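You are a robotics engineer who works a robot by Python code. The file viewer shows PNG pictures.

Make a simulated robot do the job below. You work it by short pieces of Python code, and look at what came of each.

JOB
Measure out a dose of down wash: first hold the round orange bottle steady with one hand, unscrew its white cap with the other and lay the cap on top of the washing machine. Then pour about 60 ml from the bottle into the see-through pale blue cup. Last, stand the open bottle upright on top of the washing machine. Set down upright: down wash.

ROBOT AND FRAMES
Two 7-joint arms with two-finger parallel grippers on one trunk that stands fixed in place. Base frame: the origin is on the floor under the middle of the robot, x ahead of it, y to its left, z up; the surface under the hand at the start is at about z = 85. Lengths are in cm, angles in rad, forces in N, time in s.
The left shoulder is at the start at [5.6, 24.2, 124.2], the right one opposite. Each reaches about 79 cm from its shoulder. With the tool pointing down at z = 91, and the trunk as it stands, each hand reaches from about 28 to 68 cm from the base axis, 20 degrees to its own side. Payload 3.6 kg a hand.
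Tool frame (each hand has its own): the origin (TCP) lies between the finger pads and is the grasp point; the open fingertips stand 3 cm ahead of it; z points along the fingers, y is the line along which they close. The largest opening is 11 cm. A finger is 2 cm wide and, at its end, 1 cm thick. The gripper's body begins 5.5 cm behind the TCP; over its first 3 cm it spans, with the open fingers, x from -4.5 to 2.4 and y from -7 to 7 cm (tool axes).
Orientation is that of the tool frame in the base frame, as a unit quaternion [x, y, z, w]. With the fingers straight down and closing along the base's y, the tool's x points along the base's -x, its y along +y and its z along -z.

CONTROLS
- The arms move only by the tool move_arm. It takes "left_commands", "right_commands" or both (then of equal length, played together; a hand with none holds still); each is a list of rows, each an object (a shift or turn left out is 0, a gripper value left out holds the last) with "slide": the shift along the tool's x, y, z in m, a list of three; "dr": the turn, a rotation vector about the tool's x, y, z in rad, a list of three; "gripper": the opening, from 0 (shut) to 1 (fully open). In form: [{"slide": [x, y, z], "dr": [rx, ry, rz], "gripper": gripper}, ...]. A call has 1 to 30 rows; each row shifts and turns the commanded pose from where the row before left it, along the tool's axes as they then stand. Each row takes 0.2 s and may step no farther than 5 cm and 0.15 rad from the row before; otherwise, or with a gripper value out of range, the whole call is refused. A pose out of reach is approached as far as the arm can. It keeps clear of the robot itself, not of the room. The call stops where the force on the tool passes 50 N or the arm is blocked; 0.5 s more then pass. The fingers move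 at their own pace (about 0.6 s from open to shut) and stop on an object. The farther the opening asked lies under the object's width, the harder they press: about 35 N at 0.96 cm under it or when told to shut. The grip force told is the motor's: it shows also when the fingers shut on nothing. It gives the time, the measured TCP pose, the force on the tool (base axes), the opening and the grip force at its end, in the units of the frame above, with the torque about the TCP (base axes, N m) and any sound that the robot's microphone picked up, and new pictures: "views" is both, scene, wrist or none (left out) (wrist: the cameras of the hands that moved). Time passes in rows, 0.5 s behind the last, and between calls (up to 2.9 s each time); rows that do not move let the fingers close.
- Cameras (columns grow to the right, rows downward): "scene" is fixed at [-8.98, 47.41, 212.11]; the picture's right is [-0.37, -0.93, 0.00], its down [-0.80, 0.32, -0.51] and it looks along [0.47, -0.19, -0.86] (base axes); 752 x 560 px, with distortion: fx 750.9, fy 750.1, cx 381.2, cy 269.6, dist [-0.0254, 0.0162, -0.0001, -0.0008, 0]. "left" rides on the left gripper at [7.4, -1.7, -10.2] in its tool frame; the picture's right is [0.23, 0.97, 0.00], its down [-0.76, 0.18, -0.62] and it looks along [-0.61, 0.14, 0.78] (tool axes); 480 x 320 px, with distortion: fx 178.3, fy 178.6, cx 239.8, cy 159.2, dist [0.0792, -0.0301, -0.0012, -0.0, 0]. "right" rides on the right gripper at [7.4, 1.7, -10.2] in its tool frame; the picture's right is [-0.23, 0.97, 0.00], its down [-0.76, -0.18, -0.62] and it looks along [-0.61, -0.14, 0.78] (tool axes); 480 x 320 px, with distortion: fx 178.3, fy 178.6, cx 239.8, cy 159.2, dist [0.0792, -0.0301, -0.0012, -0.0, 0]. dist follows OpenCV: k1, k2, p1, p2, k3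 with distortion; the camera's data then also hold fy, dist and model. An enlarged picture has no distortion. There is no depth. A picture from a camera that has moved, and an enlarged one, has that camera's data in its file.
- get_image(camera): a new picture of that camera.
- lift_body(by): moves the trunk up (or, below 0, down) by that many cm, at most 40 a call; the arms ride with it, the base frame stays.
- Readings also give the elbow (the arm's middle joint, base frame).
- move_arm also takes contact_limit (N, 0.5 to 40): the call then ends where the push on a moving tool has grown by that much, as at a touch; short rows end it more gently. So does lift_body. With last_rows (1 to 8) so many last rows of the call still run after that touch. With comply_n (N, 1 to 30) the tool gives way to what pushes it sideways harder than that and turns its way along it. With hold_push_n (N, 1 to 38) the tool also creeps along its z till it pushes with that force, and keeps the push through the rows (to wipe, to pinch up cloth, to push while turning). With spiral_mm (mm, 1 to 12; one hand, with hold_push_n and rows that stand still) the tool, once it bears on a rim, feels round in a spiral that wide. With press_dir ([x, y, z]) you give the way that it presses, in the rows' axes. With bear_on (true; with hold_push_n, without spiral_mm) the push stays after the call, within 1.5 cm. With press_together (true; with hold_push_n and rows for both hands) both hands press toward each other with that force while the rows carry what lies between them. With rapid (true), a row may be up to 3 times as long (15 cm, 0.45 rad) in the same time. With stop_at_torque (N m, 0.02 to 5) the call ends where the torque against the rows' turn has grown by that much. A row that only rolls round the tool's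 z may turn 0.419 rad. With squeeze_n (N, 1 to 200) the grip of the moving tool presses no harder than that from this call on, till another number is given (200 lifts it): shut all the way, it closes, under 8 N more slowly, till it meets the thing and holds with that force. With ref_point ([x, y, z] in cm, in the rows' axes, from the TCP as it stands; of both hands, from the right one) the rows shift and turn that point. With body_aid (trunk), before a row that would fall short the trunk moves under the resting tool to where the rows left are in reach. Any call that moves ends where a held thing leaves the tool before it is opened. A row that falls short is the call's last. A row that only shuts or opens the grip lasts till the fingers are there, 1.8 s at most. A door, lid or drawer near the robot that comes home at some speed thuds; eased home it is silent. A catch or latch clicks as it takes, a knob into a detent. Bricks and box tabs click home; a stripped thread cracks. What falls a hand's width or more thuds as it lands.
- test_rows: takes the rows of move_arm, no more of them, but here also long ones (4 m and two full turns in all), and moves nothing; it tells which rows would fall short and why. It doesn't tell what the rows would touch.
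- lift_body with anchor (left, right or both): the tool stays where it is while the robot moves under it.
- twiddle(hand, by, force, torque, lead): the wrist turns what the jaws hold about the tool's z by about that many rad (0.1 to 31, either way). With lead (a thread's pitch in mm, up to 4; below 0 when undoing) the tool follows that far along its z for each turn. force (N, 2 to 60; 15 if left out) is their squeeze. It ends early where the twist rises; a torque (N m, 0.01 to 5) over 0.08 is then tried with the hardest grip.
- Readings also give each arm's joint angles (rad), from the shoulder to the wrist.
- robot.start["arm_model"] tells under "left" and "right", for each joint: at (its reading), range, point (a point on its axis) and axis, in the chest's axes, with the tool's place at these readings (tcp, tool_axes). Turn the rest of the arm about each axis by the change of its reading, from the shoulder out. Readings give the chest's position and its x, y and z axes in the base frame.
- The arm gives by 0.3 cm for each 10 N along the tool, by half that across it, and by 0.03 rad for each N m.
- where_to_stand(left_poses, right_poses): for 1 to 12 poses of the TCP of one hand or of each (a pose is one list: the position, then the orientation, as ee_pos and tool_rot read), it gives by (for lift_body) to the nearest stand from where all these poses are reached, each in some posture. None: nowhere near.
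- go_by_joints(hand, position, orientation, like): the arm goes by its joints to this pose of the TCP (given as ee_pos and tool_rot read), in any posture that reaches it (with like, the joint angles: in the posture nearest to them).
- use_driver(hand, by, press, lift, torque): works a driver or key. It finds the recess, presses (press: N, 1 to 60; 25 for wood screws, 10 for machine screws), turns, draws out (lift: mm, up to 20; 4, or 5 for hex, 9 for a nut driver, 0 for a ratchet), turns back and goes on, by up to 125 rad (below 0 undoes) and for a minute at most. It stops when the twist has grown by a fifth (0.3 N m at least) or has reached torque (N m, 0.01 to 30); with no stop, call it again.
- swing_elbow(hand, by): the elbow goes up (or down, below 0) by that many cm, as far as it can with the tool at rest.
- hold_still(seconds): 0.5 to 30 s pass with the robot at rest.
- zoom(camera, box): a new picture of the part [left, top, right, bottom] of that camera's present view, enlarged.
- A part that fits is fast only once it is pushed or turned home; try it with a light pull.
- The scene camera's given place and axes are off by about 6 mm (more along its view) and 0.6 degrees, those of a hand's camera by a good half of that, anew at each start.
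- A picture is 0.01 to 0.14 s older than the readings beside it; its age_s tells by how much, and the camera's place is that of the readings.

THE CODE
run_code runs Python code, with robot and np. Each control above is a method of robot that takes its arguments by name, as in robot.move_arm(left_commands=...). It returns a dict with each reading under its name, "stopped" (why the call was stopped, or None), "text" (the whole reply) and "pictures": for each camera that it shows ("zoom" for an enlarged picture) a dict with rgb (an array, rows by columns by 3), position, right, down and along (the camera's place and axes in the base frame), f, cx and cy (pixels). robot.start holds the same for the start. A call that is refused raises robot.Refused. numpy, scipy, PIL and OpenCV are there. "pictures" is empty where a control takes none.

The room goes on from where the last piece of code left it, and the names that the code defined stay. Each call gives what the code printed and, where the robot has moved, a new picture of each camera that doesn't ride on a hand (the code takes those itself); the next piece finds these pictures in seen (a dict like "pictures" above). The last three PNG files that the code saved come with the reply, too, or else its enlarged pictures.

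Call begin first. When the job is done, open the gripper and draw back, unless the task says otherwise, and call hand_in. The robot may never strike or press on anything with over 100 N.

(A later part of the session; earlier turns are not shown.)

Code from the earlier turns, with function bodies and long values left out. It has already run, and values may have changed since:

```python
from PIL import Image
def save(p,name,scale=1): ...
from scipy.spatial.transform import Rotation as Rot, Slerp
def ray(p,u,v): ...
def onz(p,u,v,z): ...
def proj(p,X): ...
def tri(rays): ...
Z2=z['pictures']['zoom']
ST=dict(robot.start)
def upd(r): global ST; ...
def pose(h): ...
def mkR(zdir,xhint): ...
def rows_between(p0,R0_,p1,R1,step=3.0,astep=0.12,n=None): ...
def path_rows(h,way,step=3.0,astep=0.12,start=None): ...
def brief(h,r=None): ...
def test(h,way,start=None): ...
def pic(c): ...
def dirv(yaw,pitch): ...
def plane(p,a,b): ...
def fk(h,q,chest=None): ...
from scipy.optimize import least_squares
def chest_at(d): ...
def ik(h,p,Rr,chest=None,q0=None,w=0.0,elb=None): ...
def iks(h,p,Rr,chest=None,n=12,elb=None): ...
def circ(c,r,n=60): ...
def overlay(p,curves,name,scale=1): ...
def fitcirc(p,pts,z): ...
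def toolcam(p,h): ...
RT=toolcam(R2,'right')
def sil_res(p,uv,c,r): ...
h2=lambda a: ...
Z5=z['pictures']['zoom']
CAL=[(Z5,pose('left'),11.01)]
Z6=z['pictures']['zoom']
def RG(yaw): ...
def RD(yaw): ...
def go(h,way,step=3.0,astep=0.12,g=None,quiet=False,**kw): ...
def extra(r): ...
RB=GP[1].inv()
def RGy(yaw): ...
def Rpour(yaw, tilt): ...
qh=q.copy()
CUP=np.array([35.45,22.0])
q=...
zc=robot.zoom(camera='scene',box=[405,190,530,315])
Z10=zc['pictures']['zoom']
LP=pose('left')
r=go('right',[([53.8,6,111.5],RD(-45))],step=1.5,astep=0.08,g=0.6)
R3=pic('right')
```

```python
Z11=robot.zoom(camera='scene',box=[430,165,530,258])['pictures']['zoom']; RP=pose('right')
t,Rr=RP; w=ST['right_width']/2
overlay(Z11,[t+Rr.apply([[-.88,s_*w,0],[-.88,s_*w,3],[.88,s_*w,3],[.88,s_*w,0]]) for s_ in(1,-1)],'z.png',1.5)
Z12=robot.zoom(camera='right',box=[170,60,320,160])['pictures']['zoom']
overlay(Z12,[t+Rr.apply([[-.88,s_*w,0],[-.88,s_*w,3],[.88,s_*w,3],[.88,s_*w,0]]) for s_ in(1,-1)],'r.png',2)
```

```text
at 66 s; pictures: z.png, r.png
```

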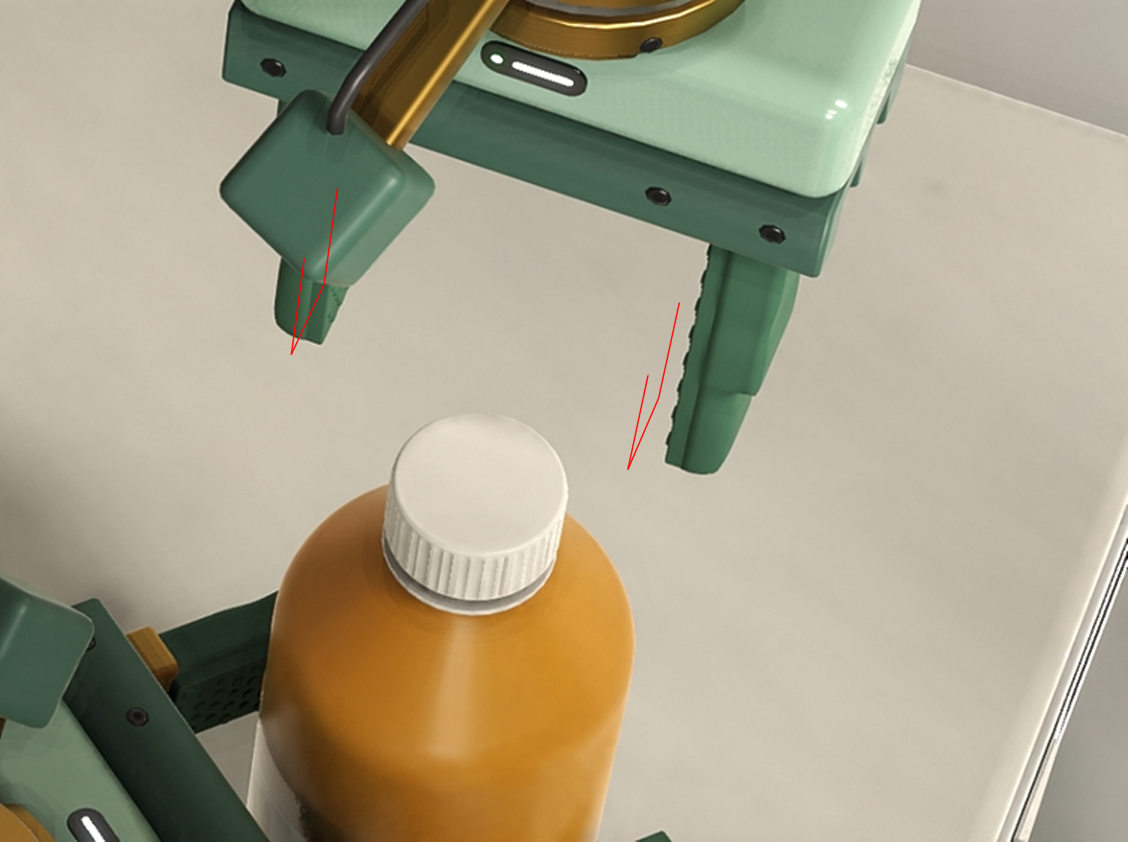

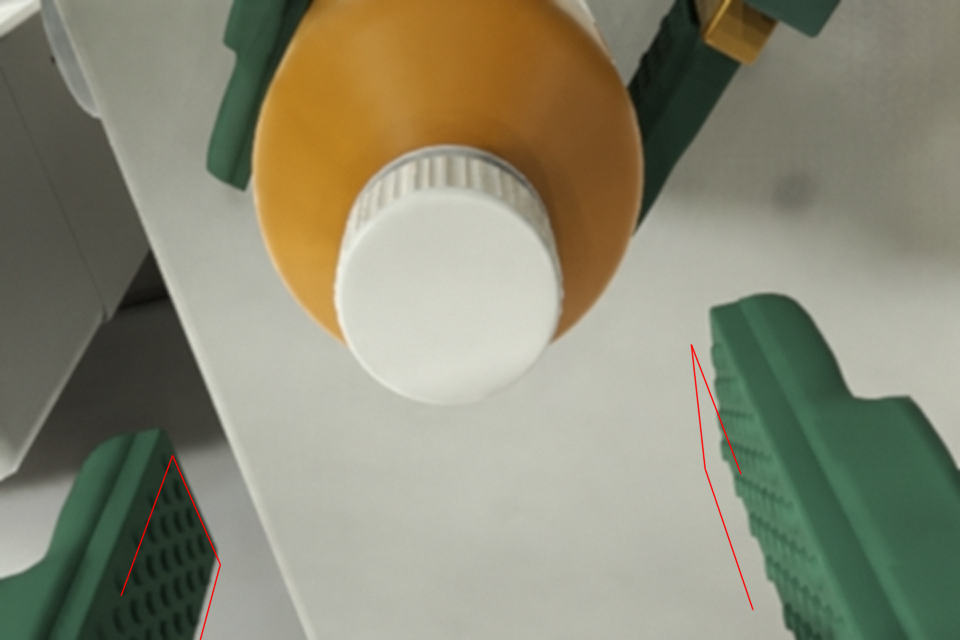

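```python
def corr(p,dt,dr,h=None,ps=None):
    q=dict(p)
    if h: Rr=(ps or pose(h))[1]; dt=Rr.apply(dt); dr=Rr.apply(dr)
    D=Rot.from_rotvec(dr); q['position']=np.array(p['position'])+dt
    for k in('right','down','along'): q[k]=D.apply(p[k])
    return q
sc=lambda uv,s:((uv[0]+.5)/s-.5,(uv[1]+.5)/s-.5)
Z12T=toolcam(Z12,'right')
e=0.08
obsR=[(RT,sc((342,267),2),[.88,-5.51-e,3]),(RT,sc((360,302),2),[-.88,-5.51-e,3]),(RT,sc((623,205),2),[.88,5.51+e,3]),(RT,sc((623,247),2),[-.88,5.51+e,3]),
      (Z12T,sc((163,428),2),[.88,-3.32-e,3]),(Z12T,sc((217,552),2),[-.88,-3.32-e,3]),(Z12T,sc((711,308),2),[.88,3.32+e,3])]
def resR(x): return np.concatenate([(proj(corr(p,x[:3],x[3:]),X)[0]-uv)/p['f']/0.003 for p,uv,X in obsR]+[x[:3]/0.25,x[3:]/0.004])
s=least_squares(resR,np.zeros(6)); CR=s.x; print(CR,s.fun)
t,Rr=RP
obsS=[(Z11,sc((322,345),1.5),t+Rr.apply([.88,3.32+e,3])),(Z11,sc((666,462),1.5),t+Rr.apply([.88,-3.32-e,3]))]
t2,R2_=CAL[0][1]; obsS.append((Z5,(444,268),t2+R2_.apply([.88,5.51+e,3])))
t2,R2_=CAL[1][1]; obsS+= [(Z6,(423,143),t2+R2_.apply([.88,5.51+e,3])),(Z6,(183,218),t2+R2_.apply([.88,-5.51-e,3]))]
def resS(x): return np.concatenate([(proj(corr(p,x[:3],x[3:]),X)[0]-uv)/p['f']/0.0008 for p,uv,X in obsS]+[x[:3]/0.5,x[3:]/0.007])
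s=least_squares(resS,np.zeros(6)); CS=s.x; print(CS,s.fun)
cS=lambda p:corr(p,CS[:3],CS[3:]); cR=lambda p,ps=None:corr(p,CR[:3],CR[3:],'right',ps)
capS=[sc(u,1.5) for u in [(391,485),(415,433),(480,414),(540,435),(568,488),(543,536),(478,558),(415,537)]]
capR=[sc(u,2) for u in [(338,298),(372,218),(448,188),(525,220),(559,298),(525,372),(448,404),(370,374)]]
for zz in(104.5,105,105.5): print(zz,fitcirc(cS(Z11),capS,zz),fitcirc(cR(Z12),capR,zz))
print(LP[0],pose('left')[0])
```

```text
[-0.517 -0.193  0.253 -0.002 -0.001  0.003] [ 0.371  1.044  1.301  0.019  0.278  0.544 -0.598  1.282 -0.549  0.153
 -1.535 -2.584  0.638 -0.497 -2.068 -0.771  1.011 -0.474 -0.216  0.863]
[-0.123  0.097  0.168  0.004 -0.001  0.003] [ 0.3   -0.013  0.391  0.082 -1.192 -0.231  0.197  0.232  0.205 -0.051
 -0.245  0.194  0.336  0.629 -0.112  0.393]
104.5 (array([54.161,  6.17 ]), np.float64(1.698920089938535)) (array([53.946,  6.045]), np.float64(1.7108418022024334))
105 (array([53.867,  6.362]), np.float64(1.6910385342992131)) (array([53.834,  6.223]), np.float64(1.660635134353344))
105.5 (array([53.574,  6.553]), np.float64(1.6831569786606637)) (array([53.721,  6.402]), np.float64(1.6104284665034605))
[53.88  5.98 94.26] [53.84  6.01 94.25]
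at 66 s; pictures: none, as the robot has not moved
```

```python
CAP=np.array([53.87,6.27])
r=go('right',[([*CAP,108.5],RD(-70))],step=1.0,astep=0.08,g=0.5)
r=go('right',[([*CAP,106.25],RD(-70))],step=0.5,g=0.5,contact_limit=4)
p,_=pose('right')
if np.linalg.norm(p[:2]-CAP)>0.1: r=go('right',[([*CAP,106.25],RD(-70))],step=0.5,g=0.5)
Z13=robot.zoom(camera='scene',box=[420,170,520,265])['pictures']['zoom']; save(Z13,'z.png')
Z14=robot.zoom(camera='right',box=[170,60,320,190])['pictures']['zoom']; save(Z14,'r.png',2)
save(pic('left'),'l.png',2)
```

```text
right t 67.5 pos [ 53.98   6.29 108.27] x [-0.345  0.938 -0.001] z [-0.001 -0.002 -1.   ] w 5.55 gf 0.0 F [-0.1, 0.1, -0.4] T [0.0, 0.01, -0.02] 
   q [2.192, -0.14, -1.841, 0.946, -1.651, 1.913, -1.517] elb [36.64, -16.94, 126.12] stopped None
  ! right joints allow a turn about the tool's z of: [4.538, -1.396]
right t 68.9 pos [ 53.81   6.17 106.43] x [-0.339  0.941  0.006] z [-0.001  0.006 -1.   ] w 5.55 gf 0.1 F [-1.2, 0.0, -0.4] T [0.0, 0.03, -0.02] 
   q [2.155, -0.119, -1.834, 0.998, -1.662, 1.855, -1.449] elb [37.2, -17.52, 124.87] stopped None
  ! right joints allow a turn about the tool's z of: [4.538, -1.396]
right t 69.4 pos [ 53.87   6.35 106.1 ] x [-0.339  0.941  0.   ] z [-0.003 -0.    -1.   ] w 5.55 gf 0.0 F [0.1, 0.4, -1.0] T [-0.03, 0.0, 0.0] 
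   q [2.152, -0.129, -1.843, 0.983, -1.663, 1.864, -1.459] elb [37.48, -17.27, 124.76] stopped None
  ! right joints allow a turn about the tool's z of: [4.538, -1.396]
at 69 s; pictures: scene, z.png, r.png, l.png
```

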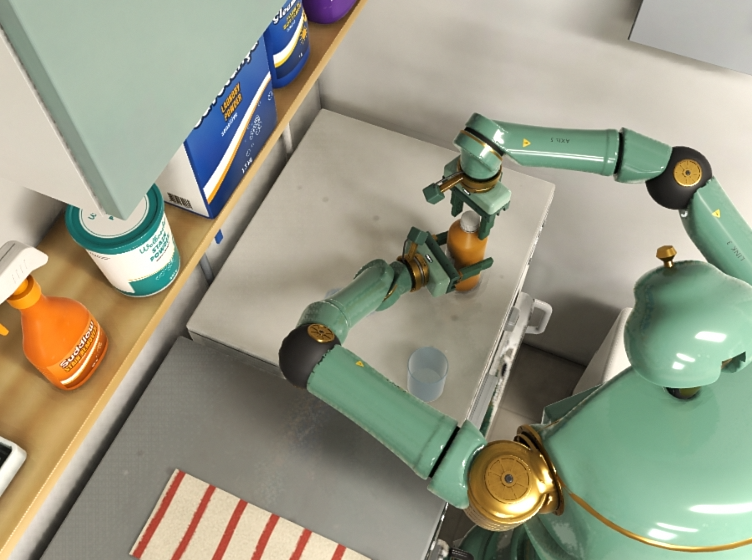

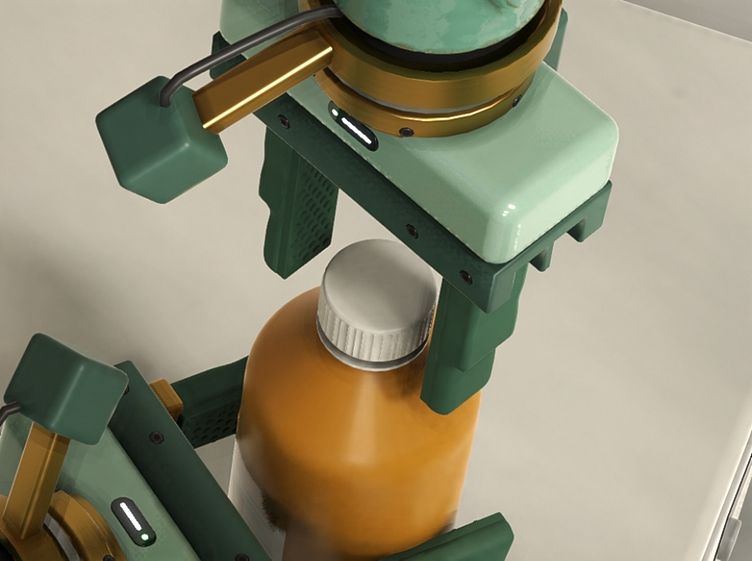

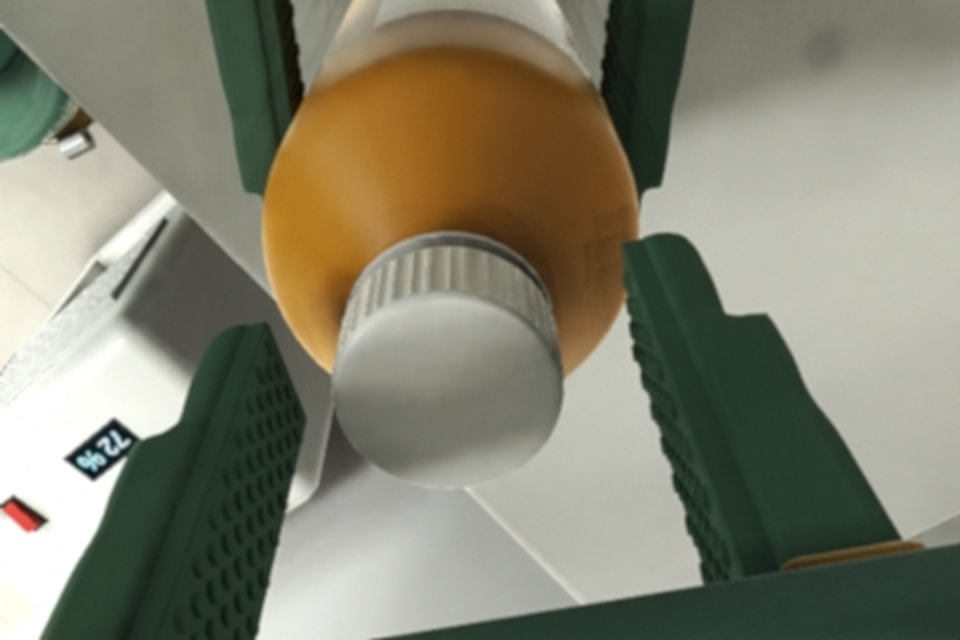

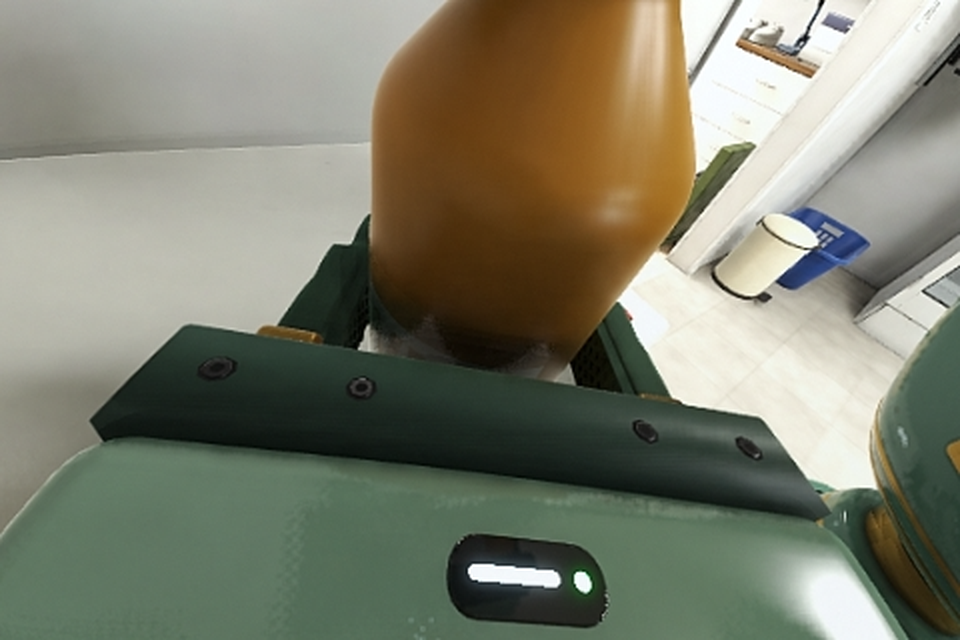

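```python
r=upd(robot.move_arm(right_commands=[{'gripper':g} for g in (0.42,0.35,0.3,0.25,0.15,0.0,0.0,0.0)])); brief('right',r); brief('left',r)
for i in range(4):
    r=upd(robot.move_arm(right_commands=[{'dr':[0,0,-0.06],'slide':[0,0,-0.003*0.06/6.283],'gripper':0.0}]*3))
    print(r['right_ft_force'],r['right_torque'],r['left_torque'],r['right_width'],r['right_grip_force'],r['left_grip_force'],r['stopped']); extra(r)
    if r['stopped']: break
brief('right',r)
Z13=robot.zoom(camera='scene',box=[420,190,520,300])['pictures']['zoom']; save(Z13,'z.png')
Z14=robot.zoom(camera='right',box=[170,30,320,190])['pictures']['zoom']; save(Z14,'r.png',2)
```

```text
right t 71.6 pos [ 53.82   6.36 106.11] x [-0.344  0.939  0.002] z [-0.002  0.001 -1.   ] w 3.22 gf 33.7 F [-1.1, -0.2, 1.2] T [-0.11, 0.17, -0.01] 
   q [2.152, -0.129, -1.841, 0.984, -1.662, 1.862, -1.464] elb [37.48, -17.27, 124.76] stopped None
left t 71.6 pos [53.86  6.01 94.25] x [ 0.024 -0.165  0.986] z [ 0.125 -0.978 -0.167] w 6.89 gf 34.7 F [0.9, -0.1, 3.5] T [0.07, 0.04, 0.06] 
   q [1.859, 0.648, -2.272, 1.611, -2.224, -0.787, 0.911] elb [35.22, 41.09, 114.6] stopped None
[-2.1, 0.4, 0.1] [0.04, 0.2, -0.31] [0.12, 0.04, 0.35] 3.22 34.0 34.5 None
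  ! right joints allow a turn about the tool's z of: [4.712, -1.222]
[-1.9, 0.4, -0.7] [-0.11, 0.23, -0.19] [0.16, 0.04, 0.16] 3.22 34.0 34.6 None
  ! right joints allow a turn about the tool's z of: [4.887, -1.047]
[-1.2, 0.2, 1.1] [-0.1, 0.09, 0.02] [0.23, 0.02, 0.01] 3.22 34.1 34.8 None
  ! right joints allow a turn about the tool's z of: [5.061, -0.873]
[-1.0, 0.8, 1.0] [-0.05, 0.23, -0.04] [0.12, 0.04, 0.06] 3.22 34.2 34.3 None
  ! right joints allow a turn about the tool's z of: [5.236, -0.698]
right t 75.6 pos [ 53.87   6.37 106.17] x [-0.879  0.477 -0.   ] z [-0.004 -0.007 -1.   ] w 3.22 gf 34.2 F [-1.0, 0.8, 1.0] T [-0.05, 0.23, -0.04] 
   q [2.162, -0.134, -1.861, 0.983, -1.642, 1.857, -2.187] elb [37.13, -17.43, 125.16] stopped None
at 76 s; pictures: scene, z.png, r.png
```

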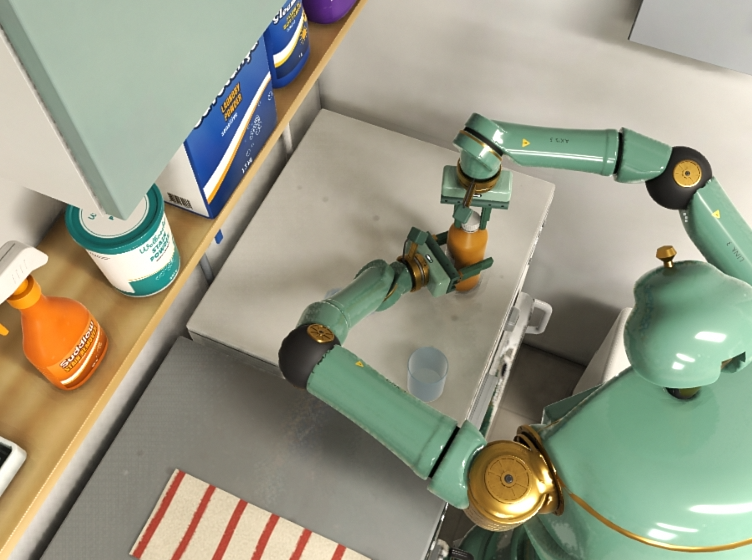

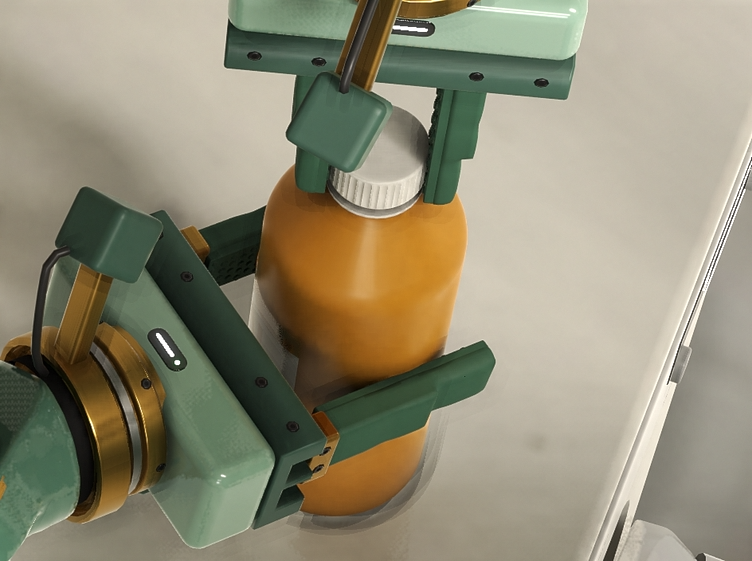

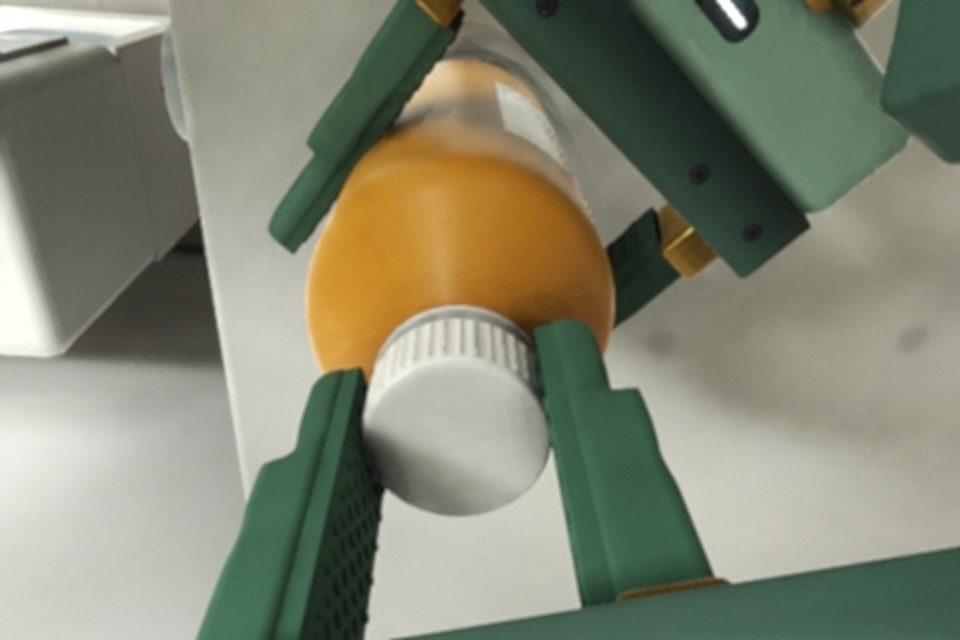

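```python
r=upd(robot.twiddle(hand='right',by=-14,force=15,lead=-3)); print(r['text'])
Z13=robot.zoom(camera='scene',box=[420,190,520,300])['pictures']['zoom']; save(Z13,'z.png')
Z14=robot.zoom(camera='right',box=[170,30,320,190])['pictures']['zoom']; save(Z14,'r.png',2)
```

```text
clock: 104.2
left_ee_pos: [53.85, 6.0, 94.25]
left_tool_rot: [0.574, -0.503, 0.484, 0.429]
left_ft_force: [0.6, -1.7, -0.7]
left_torque: [0.0, -0.03, -0.01]
left_width: 6.88
left_grip_force: 34.7
left_joint angles: [1.859, 0.649, -2.272, 1.614, -2.222, -0.784, 0.909]
left_elbow: [35.07, 41.13, 114.72]
right_ee_pos: [53.9, 6.36, 106.97]
right_tool_rot: [0.072, 0.997, 0.0, 0.002]
right_ft_force: [0.0, -0.1, 0.4]
right_torque: [-0.01, 0.0, 0.02]
right_width: 3.28
right_grip_force: 13.5
right_joint angles: [2.192, -0.134, -1.883, 0.986, -1.597, 1.841, -2.541]
right_elbow: [37.05, -17.41, 125.83]
trunk travel left (down, up): [-25.6, 50.7]
chest position: [6.82, 0.11, 114.21]
chest axes: [[0.9817, 0.0, -0.1906], [0.0, 1.0, -0.0002], [0.1906, 0.0002, 0.9817]]
fingers rolled: -6.632
strokes: 3
stopped: it has come off its thread and is still held
at 104 s; pictures: scene, z.png, r.png
```

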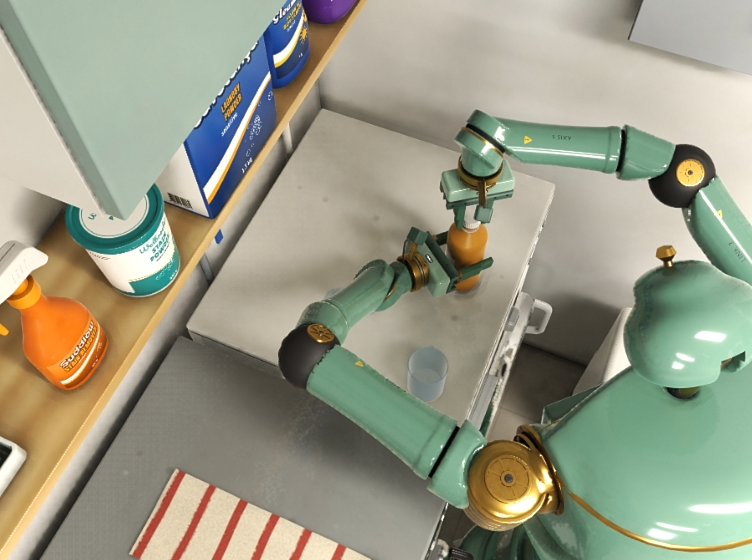

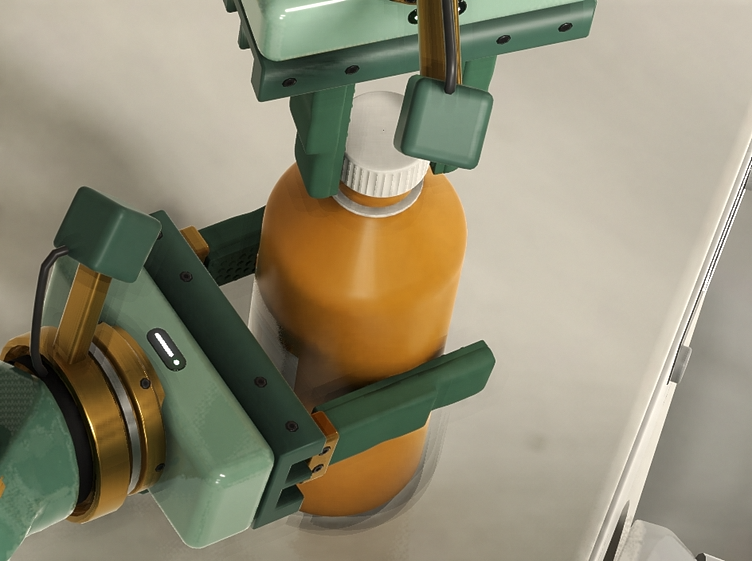

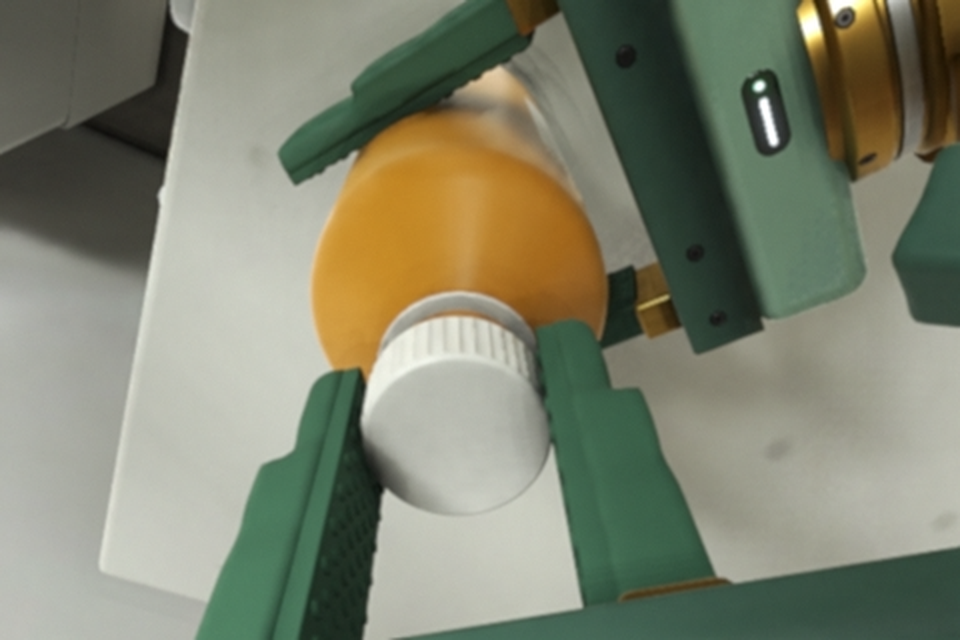

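```python
r=upd(robot.move_arm(right_commands=[{'gripper':0.0}]*3)); print(r['right_width'],r['right_grip_force'])
p,Rr=pose('right')
r=go('right',[(p+[0,0,3.5],None)],step=0.4,g=0.0,contact_limit=6)
Z13=robot.zoom(camera='scene',box=[420,180,520,290])['pictures']['zoom']; save(Z13,'z.png')
Z14=robot.zoom(camera='right',box=[170,30,320,190])['pictures']['zoom']; save(Z14,'r.png',2)
test('right',[([59,-4,110],RD(-10)),([61,-7,92],RD(-10)),([61,-7,88.5],RD(-10))])
```

```text
3.22 33.7
right t 107.1 pos [ 53.9    6.37 110.43] x [-0.99   0.144 -0.002] z [ 0.002 -0.    -1.   ] w 3.22 gf 34.2 F [-0.6, -0.1, 0.1] T [-0.01, 0.06, -0.03] 
   q [2.251, -0.162, -1.888, 0.901, -1.581, 1.932, -2.634] elb [36.26, -16.36, 127.51] stopped None
  ! right joints allow a turn about the tool's z of: [5.585, -0.349]
every row is in reach
at 107 s; pictures: scene, z.png, r.png
```

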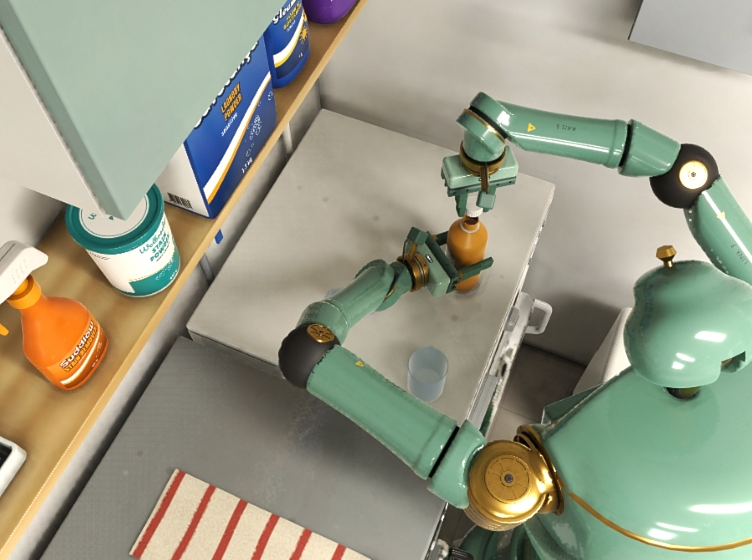

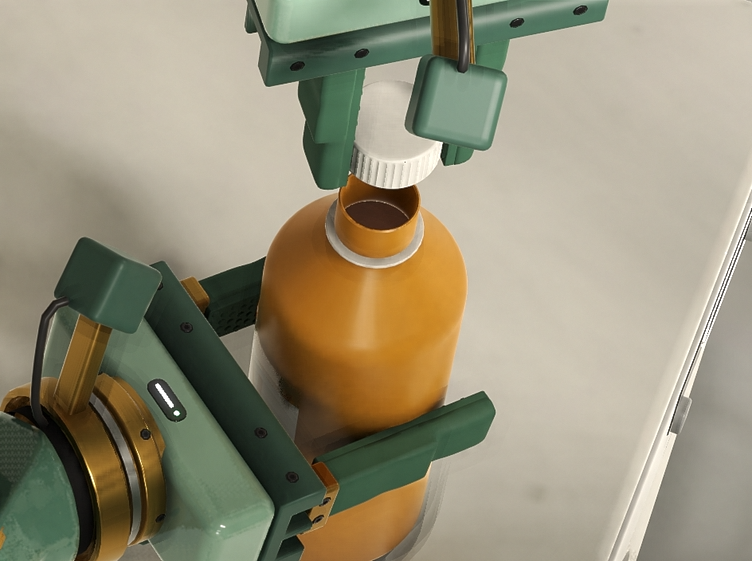

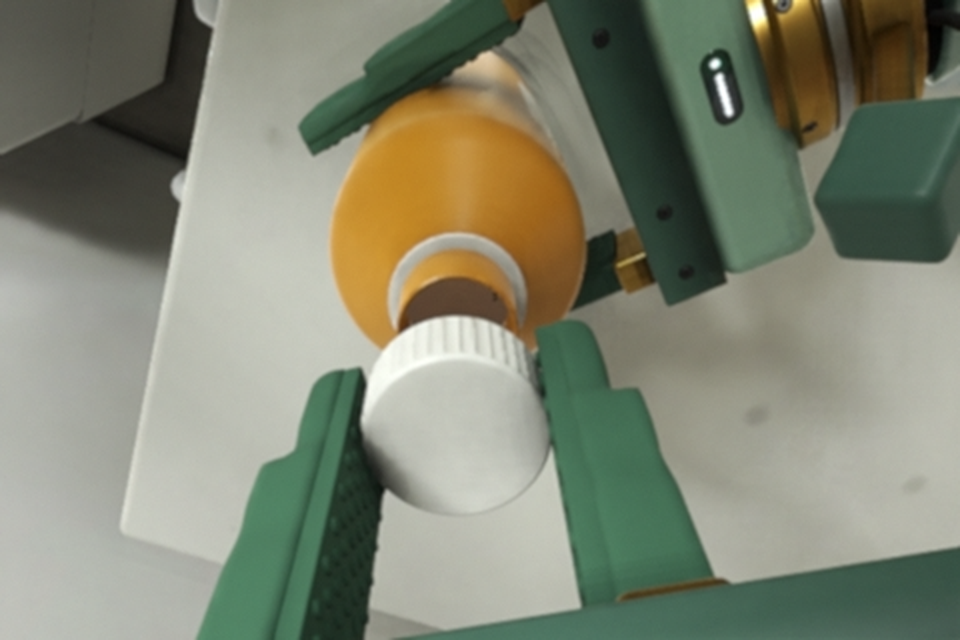

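```python
r=go('right',[([56,1,111],RD(-5)),([60,-7,108],RD(0)),([63,-7.5,98],RD(0))],step=2,g=0.0)
r=go('right',[([63,-7.5,90.5],RD(0))],step=1.5,g=0.0,contact_limit=6)
r=go('right',[([63,-7.5,87.5],RD(0))],step=0.15,g=0.0,contact_limit=3)
Z13=robot.zoom(camera='scene',box=[440,170,560,290])['pictures']['zoom']; save(Z13,'z.png')
Z14=robot.zoom(camera='right',box=[170,30,320,190])['pictures']['zoom']; save(Z14,'r.png',2)
```

```text
right t 110.4 pos [63.   -7.58 98.15] x [-1.     0.002 -0.002] z [ 0.002 -0.002 -1.   ] w 3.22 gf 33.6 F [-0.3, 0.4, 0.0] T [0.02, -0.04, -0.02] 
   q [2.002, 0.089, -1.997, 0.887, -1.653, 1.709, -2.946] elb [39.33, -24.4, 120.35] stopped None
  ! right joints allow a turn about the tool's z of: [5.934, 0.0]
right t 113.9 pos [62.86 -7.43 90.39] x [-1.     0.002 -0.002] z [ 0.002 -0.002 -1.   ] w 3.22 gf 33.5 F [0.1, 0.2, 0.1] T [0.01, 0.02, 0.0] 
   q [1.862, 0.082, -2.004, 0.881, -1.682, 1.566, -2.868] elb [40.12, -23.99, 115.71] stopped None
  ! right joints allow a turn about the tool's z of: [5.934, 0.0]
right t 118.4 pos [63.27 -7.33 88.09] x [-1.    -0.006  0.004] z [-0.004  0.01  -1.   ] w 3.22 gf 33.9 F [-0.5, 0.0, -0.2] T [0.02, 0.04, -0.01] 
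   q [1.806, 0.066, -2.002, 0.826, -1.679, 1.534, -2.897] elb [40.04, -23.65, 114.32] stopped stopped in row 20 (right hand): the force on the tool changed by as much as was asked; the commanded pose now lies on the row's line, as far along as the tool got
  ! right joints allow a turn about the tool's z of: [5.934, 0.0]
  ! stopped in row 20 (right hand): the force on the tool changed by as much as was asked; the commanded pose now lies on the row's line, as far along as the tool got
at 118 s; pictures: scene, z.png, r.png
```

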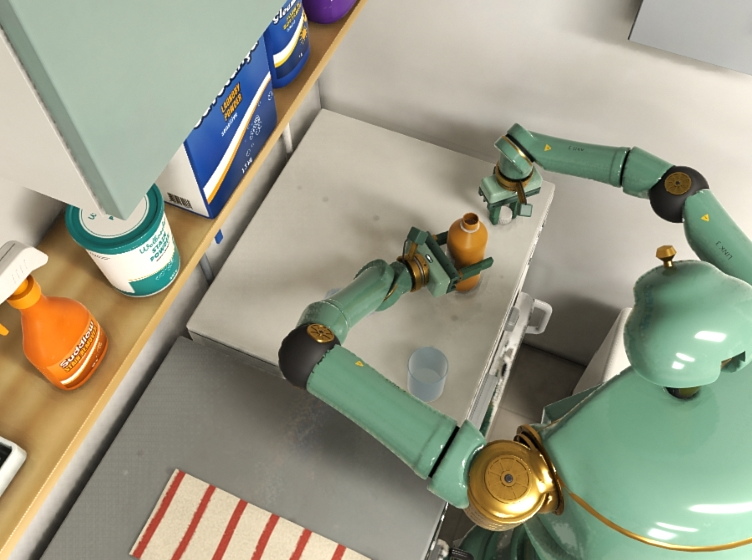

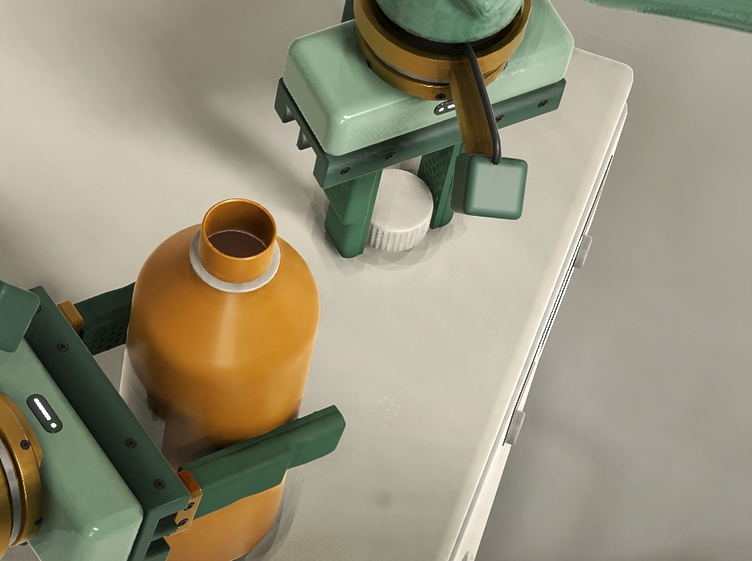

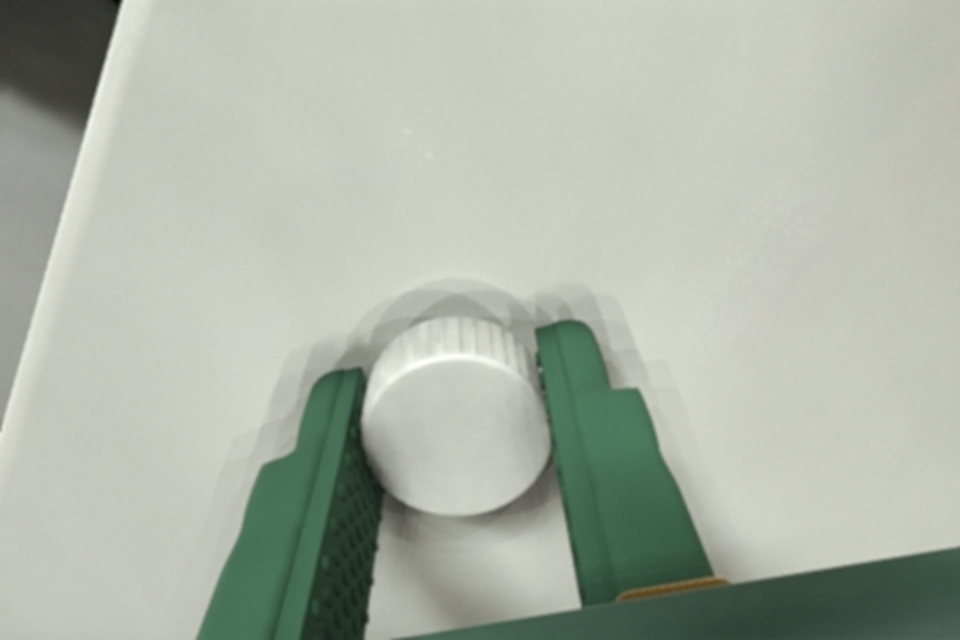

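```python
r=upd(robot.move_arm(right_commands=[{'gripper':g} for g in (0.27,0.33,0.4,0.5,0.5)])); brief('right',r); extra(r)
p,_=pose('right')
r=go('right',[(p+[0,0,5],None)],step=1,g=0.5)
r=go('right',[([60,-9,103],RD(-10)),([50,-11,110],RD(-15))],step=2.5,g=0.5)
Z15=robot.zoom(camera='scene',box=[420,185,540,300])['pictures']['zoom']; save(Z15,'z.png'); LP=pose('left')
Z16=robot.zoom(camera='scene',box=[380,325,475,420])['pictures']['zoom']; save(Z16,'z2.png')
```

```text
right t 119.8 pos [63.1  -7.43 88.03] x [-1.    -0.01   0.002] z [-0.002  0.006 -1.   ] w 5.52 gf 0.1 F [0.6, 2.3, 2.1] T [0.03, -0.02, 0.03] 
   q [1.808, 0.068, -2.004, 0.838, -1.681, 1.531, -2.889] elb [40.25, -23.58, 114.01] stopped None
  ! right joints allow a turn about the tool's z of: [5.934, 0.0]
right t 121.3 pos [63.07 -7.4  93.08] x [-1.    -0.008  0.002] z [-0.002  0.006 -1.   ] w 5.51 gf 0.1 F [0.0, -0.1, 0.3] T [-0.01, 0.01, 0.03] 
   q [1.906, 0.087, -1.995, 0.88, -1.665, 1.614, -2.911] elb [39.97, -23.93, 116.95] stopped None
  ! right joints allow a turn about the tool's z of: [5.934, 0.0]
right t 123.7 pos [ 50.17 -10.9  110.  ] x [-0.965  0.264  0.004] z [-0.004 -0.001 -1.   ] w 5.51 gf 0.1 F [0.4, -0.7, 0.3] T [0.03, 0.03, 0.02] 
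   q [2.347, 0.436, -1.897, 1.602, -1.62, 1.826, -2.388] elb [33.48, -34.97, 129.46] stopped None
  ! right joints allow a turn about the tool's z of: [5.411, -0.524]
at 124 s; pictures: scene, z.png, z2.png
```

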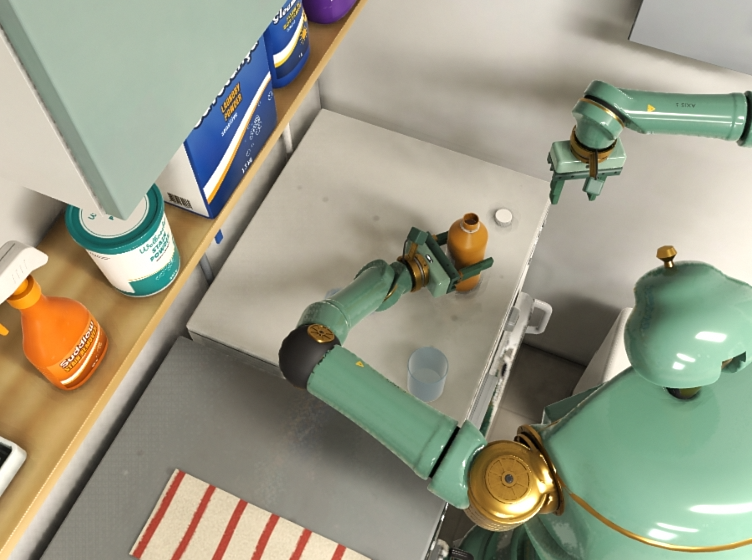

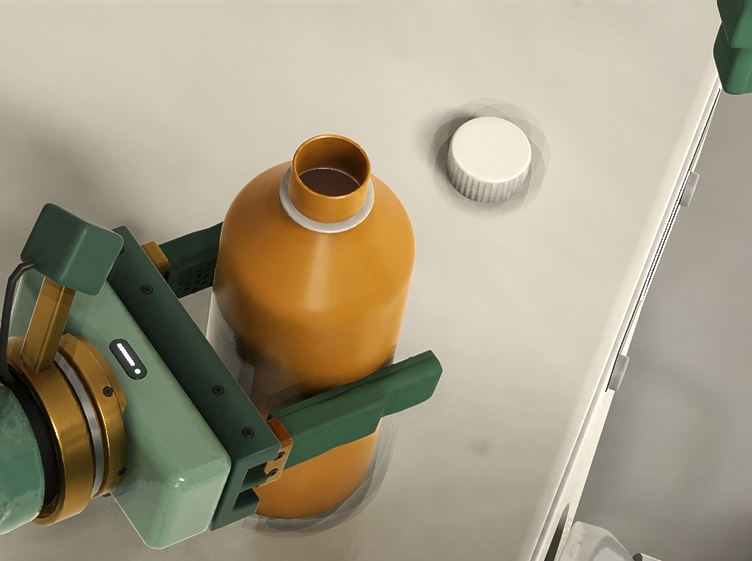

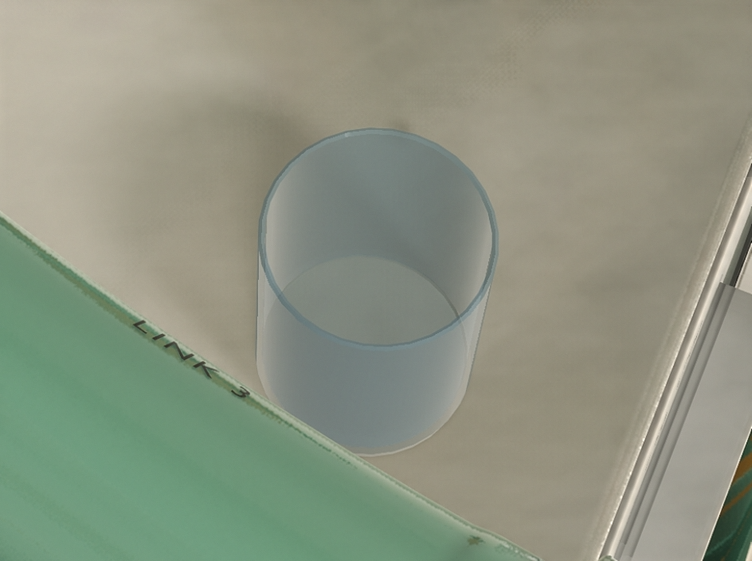

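```python
mpts=[(292,165),(303,143),(332,134),(360,144),(371,167),(359,190),(331,199),(303,189)]
for zz in(104.4,104.7,105): print('mouth',zz,fitcirc(cS(Z15),mpts,zz))
cb=[(257,365),(275,415),(310,444),(365,457),(420,443),(455,412),(468,380)]; cr=[(259,235),(290,163),(375,128),(460,160),(498,240),(465,316),(380,350),(295,318)]
print('cupbase',fitcirc(cS(Z2),cb,85.05))
for zz in(93,93.5,94,94.5): print('cuprim',zz,fitcirc(cS(Z2),cr,zz))
print('inner floor',fitcirc(cS(Z2),[(285,295),(305,272),(335,259),(365,256),(400,261),(430,277),(455,305)],85.35))
r=go('left',[(pose('left')[0]+[0,0,2.5],None)],step=0.5,g=0.0)
r=upd(robot.lift_body(by=10)); brief('left',r); brief('right',r); extra(r)
Rc=mkR(dirv(85,-35),[0,0,-1]); Pc=np.array([35,7,98])
for q,e in iks('right',Pc,Rc,None,14,elb=np.array([22,-38,120])): print(q,e)
```

```text
mouth 104.4 (array([54.113,  6.117]), np.float64(1.4140427344154005))
mouth 104.7 (array([53.937,  6.232]), np.float64(1.410110403897608))
mouth 105 (array([53.761,  6.347]), np.float64(1.4061780733825175))
cupbase (array([35.533, 21.807]), np.float64(3.2871720634740047))
cuprim 93 (array([35.951, 21.535]), np.float64(3.488049235270451))
cuprim 93.5 (array([35.762, 21.644]), np.float64(3.473427751113839))
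cuprim 94 (array([35.573, 21.753]), np.float64(3.4588062669573754))
cuprim 94.5 (array([35.384, 21.862]), np.float64(3.444184782800401))
inner floor (array([35.611, 21.626]), np.float64(3.068713092610316))
left t 125.0 pos [53.84  6.25 96.61] x [ 0.029 -0.161  0.987] z [ 0.127 -0.978 -0.163] w 6.88 gf 34.5 F [0.0, 0.4, -2.7] T [0.0, -0.02, -0.01] 
   q [1.927, 0.667, -2.281, 1.66, -2.227, -0.764, 0.946] elb [34.51, 41.66, 116.15] stopped None
  ! left joints allow a turn about the tool's z of: [4.363, -2.094]
left t 126.8 pos [ 54.02   5.96 106.71] x [ 0.025 -0.159  0.987] z [ 0.125 -0.979 -0.161] w 6.88 gf 34.3 F [0.4, -0.3, -2.5] T [0.0, 0.01, 0.02] 
   q [1.808, 0.595, -2.276, 1.496, -2.225, -0.86, 1.044] elb [32.73, 39.51, 126.03] stopped None
right t 126.8 pos [ 50.23 -11.   119.84] x [-0.966  0.26   0.   ] z [ 0.     0.002 -1.   ] w 5.51 gf 0.1 F [0.2, -0.4, 0.1] T [-0.03, 0.03, 0.0] 
   q [2.208, 0.393, -1.892, 1.461, -1.663, 1.859, -2.489] elb [31.9, -33.52, 138.4] stopped None
[ 1.066  0.517 -1.454  2.081 -2.367  0.806  2.972] [ 29.411 -37.128 108.069]
[ 1.374  0.503 -1.786  2.082  0.999 -0.534  0.496] [ 33.018 -36.78  115.025]
[ 1.374  0.503 -1.787  2.081 -2.415  0.533 -2.917] [ 33.015 -36.786 115.026]
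at 127 s; pictures: scene
```

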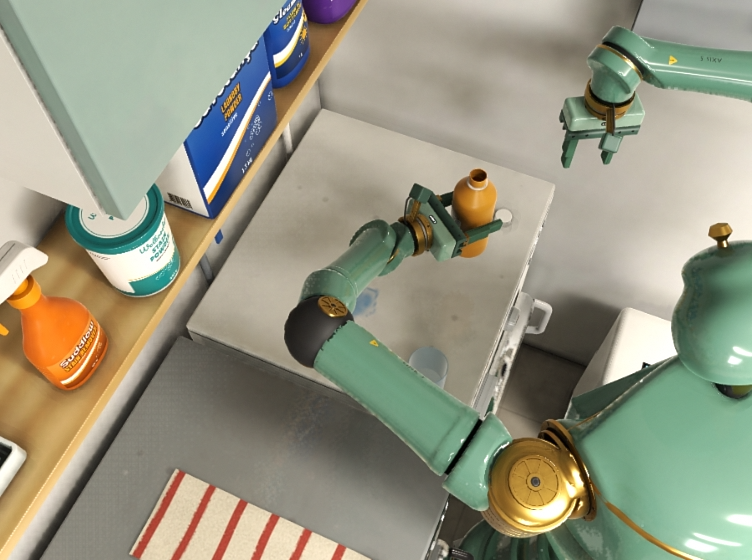

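```python
MT=LP[1].inv().apply(np.array([53.88,6.27,104.8])-LP[0]); AT=LP[1].inv().apply([0,0,1.]); print(MT,AT,RB.apply([0,0,1.]))
r=go('left',[([51,25,101],RGy(-75))],step=1.2,astep=0.05,g=0.0)
Rc=mkR(dirv(78,-35),[0,0,-1]); Pc=np.array([34,6,98])
qb,e,pts=ik('right',Pc,Rc,None,[1.374,0.503,-1.787,2.081,-2.415,0.533,-2.8],0.003); print(qb,e)
qa=np.array(ST['right_joint angles'])
for s in np.linspace(0,1,6):
    t,M,pts=fk('right',qa+(qb-qa)*s); print(round(s,1),t,'z',M[:,2],'cam',t+M@[7.4,1.7,-10.2],'wr',pts[5],'el',pts[3])
```

```text
[10.441  0.026 -1.833] [ 0.986  0.007 -0.164] [ 0.986 -0.001 -0.168]
left t 130.6 pos [ 50.93  25.   101.15] x [ 0.045 -0.162  0.986] z [ 0.242 -0.956 -0.168] w 6.88 gf 34.7 F [-0.1, 0.5, -2.3] T [0.0, 0.0, 0.0] 
   q [1.716, 0.998, -2.313, 1.452, -2.391, -1.141, 1.147] elb [24.39, 49.15, 122.33] stopped None
  ! left joints allow a turn about the tool's z of: [4.363, -1.92]
[ 1.264  0.547 -1.705  2.185 -2.705  0.712 -2.753] 9.678183384504543e-06
0.0 [ 50.008 -10.974 120.099] z [ 0.002  0.002 -1.   ] cam [ 43.291  -7.415 130.293] wr [ 49.967 -11.005 139.097] el [ 31.779 -33.512 138.538]
0.2 [ 51.534  -9.812 111.479] z [ 0.14   0.006 -0.99 ] cam [ 42.704  -8.521 120.537] wr [ 48.864  -9.916 130.288] el [ 33.756 -34.413 133.333]
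0.4 [ 50.69   -6.862 104.371] z [ 0.251  0.121 -0.96 ] cam [ 40.894  -9.172 112.143] wr [ 45.921  -9.165 122.616] el [ 34.69  -35.309 127.904]
0.6 [47.281 -2.574 99.372] z [ 0.299  0.327 -0.897] cam [ 38.059  -8.98  105.34 ] wr [ 41.598  -8.786 116.403] el [ 34.567 -36.199 122.459]
0.8 [41.491  2.106 97.125] z [ 0.268  0.574 -0.774] cam [ 34.285  -7.835 100.434] wr [ 36.386  -8.801 111.819] el [ 33.417 -37.081 117.207]
1.0 [34.  6. 98.] z [ 0.17   0.801 -0.574] cam [29.717 -5.971 97.789] wr [ 30.759  -9.224 108.892] el [ 31.311 -37.954 112.342]
at 131 s; pictures: scene
```

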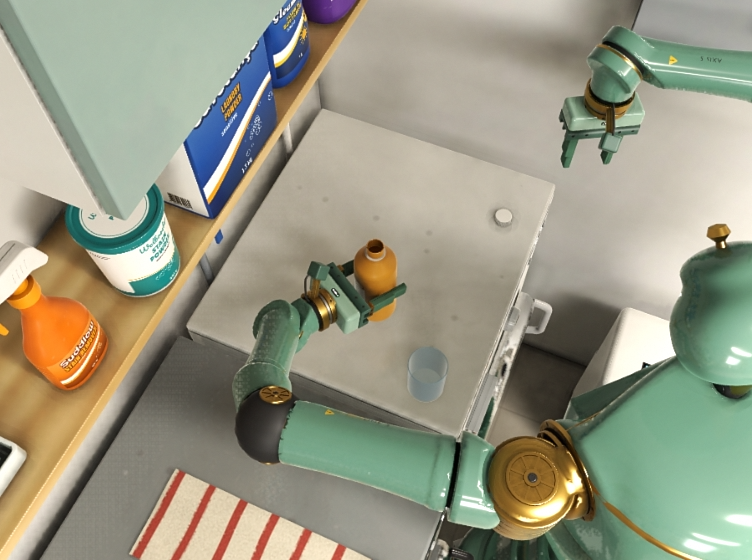

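```python
r=upd(robot.move_arm(right_commands=[{'gripper':1.0}]))
r=upd(robot.go_by_joints(hand='right',position=list(map(float,Pc)),orientation=list(map(float,Rc.as_quat())),like=list(map(float,qb)))); brief('right',r); brief('left',r); extra(r)
def saveup(p,name,scale=1):
    im=Image.fromarray(np.asarray(p['rgb']).astype(np.uint8)).rotate(180)
    if scale!=1: im=im.resize((int(im.width*scale),int(im.height*scale)),Image.LANCZOS)
    im.save(name)
R4=pic('right'); saveup(R4,'r.png',2)
CUP=np.array([35.53,21.8])
print(proj(cR(R4),[[*CUP,85],[*CUP,94.1],[*CUP,100]]))
W0=[]
for i in range(2):
    r=upd(robot.hold_still(seconds=20)); W0.append(r['left_mean force']); print(r['left_mean force'],r['right_mean force'])
```

```text
right t 133.6 pos [33.87  5.94 97.92] x [-0.119 -0.564 -0.817] z [ 0.174  0.799 -0.576] w 10.97 gf 0.0 F [-0.1, 0.2, -0.3] T [-0.02, -0.01, -0.01] 
   q [1.26, 0.548, -1.709, 2.187, -2.716, 0.717, -2.749] elb [31.45, -38.08, 112.57] stopped None
left t 133.6 pos [ 50.93  24.97 101.17] x [ 0.045 -0.162  0.986] z [ 0.242 -0.956 -0.168] w 6.88 gf 34.0 F [0.3, -0.2, -2.9] T [0.0, -0.03, 0.0] 
   q [1.689, 1.0, -2.283, 1.443, -2.41, -1.138, 1.155] elb [24.08, 49.21, 122.41] stopped None
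[[249.239  57.878]
 [260.176 119.991]
 [267.098 158.101]]
[0.04, -0.02, -2.99] [0.0, -0.02, 0.0]
[0.0, 0.02, -3.03] [-0.07, -0.02, 0.01]
at 174 s; pictures: scene, r.png
```

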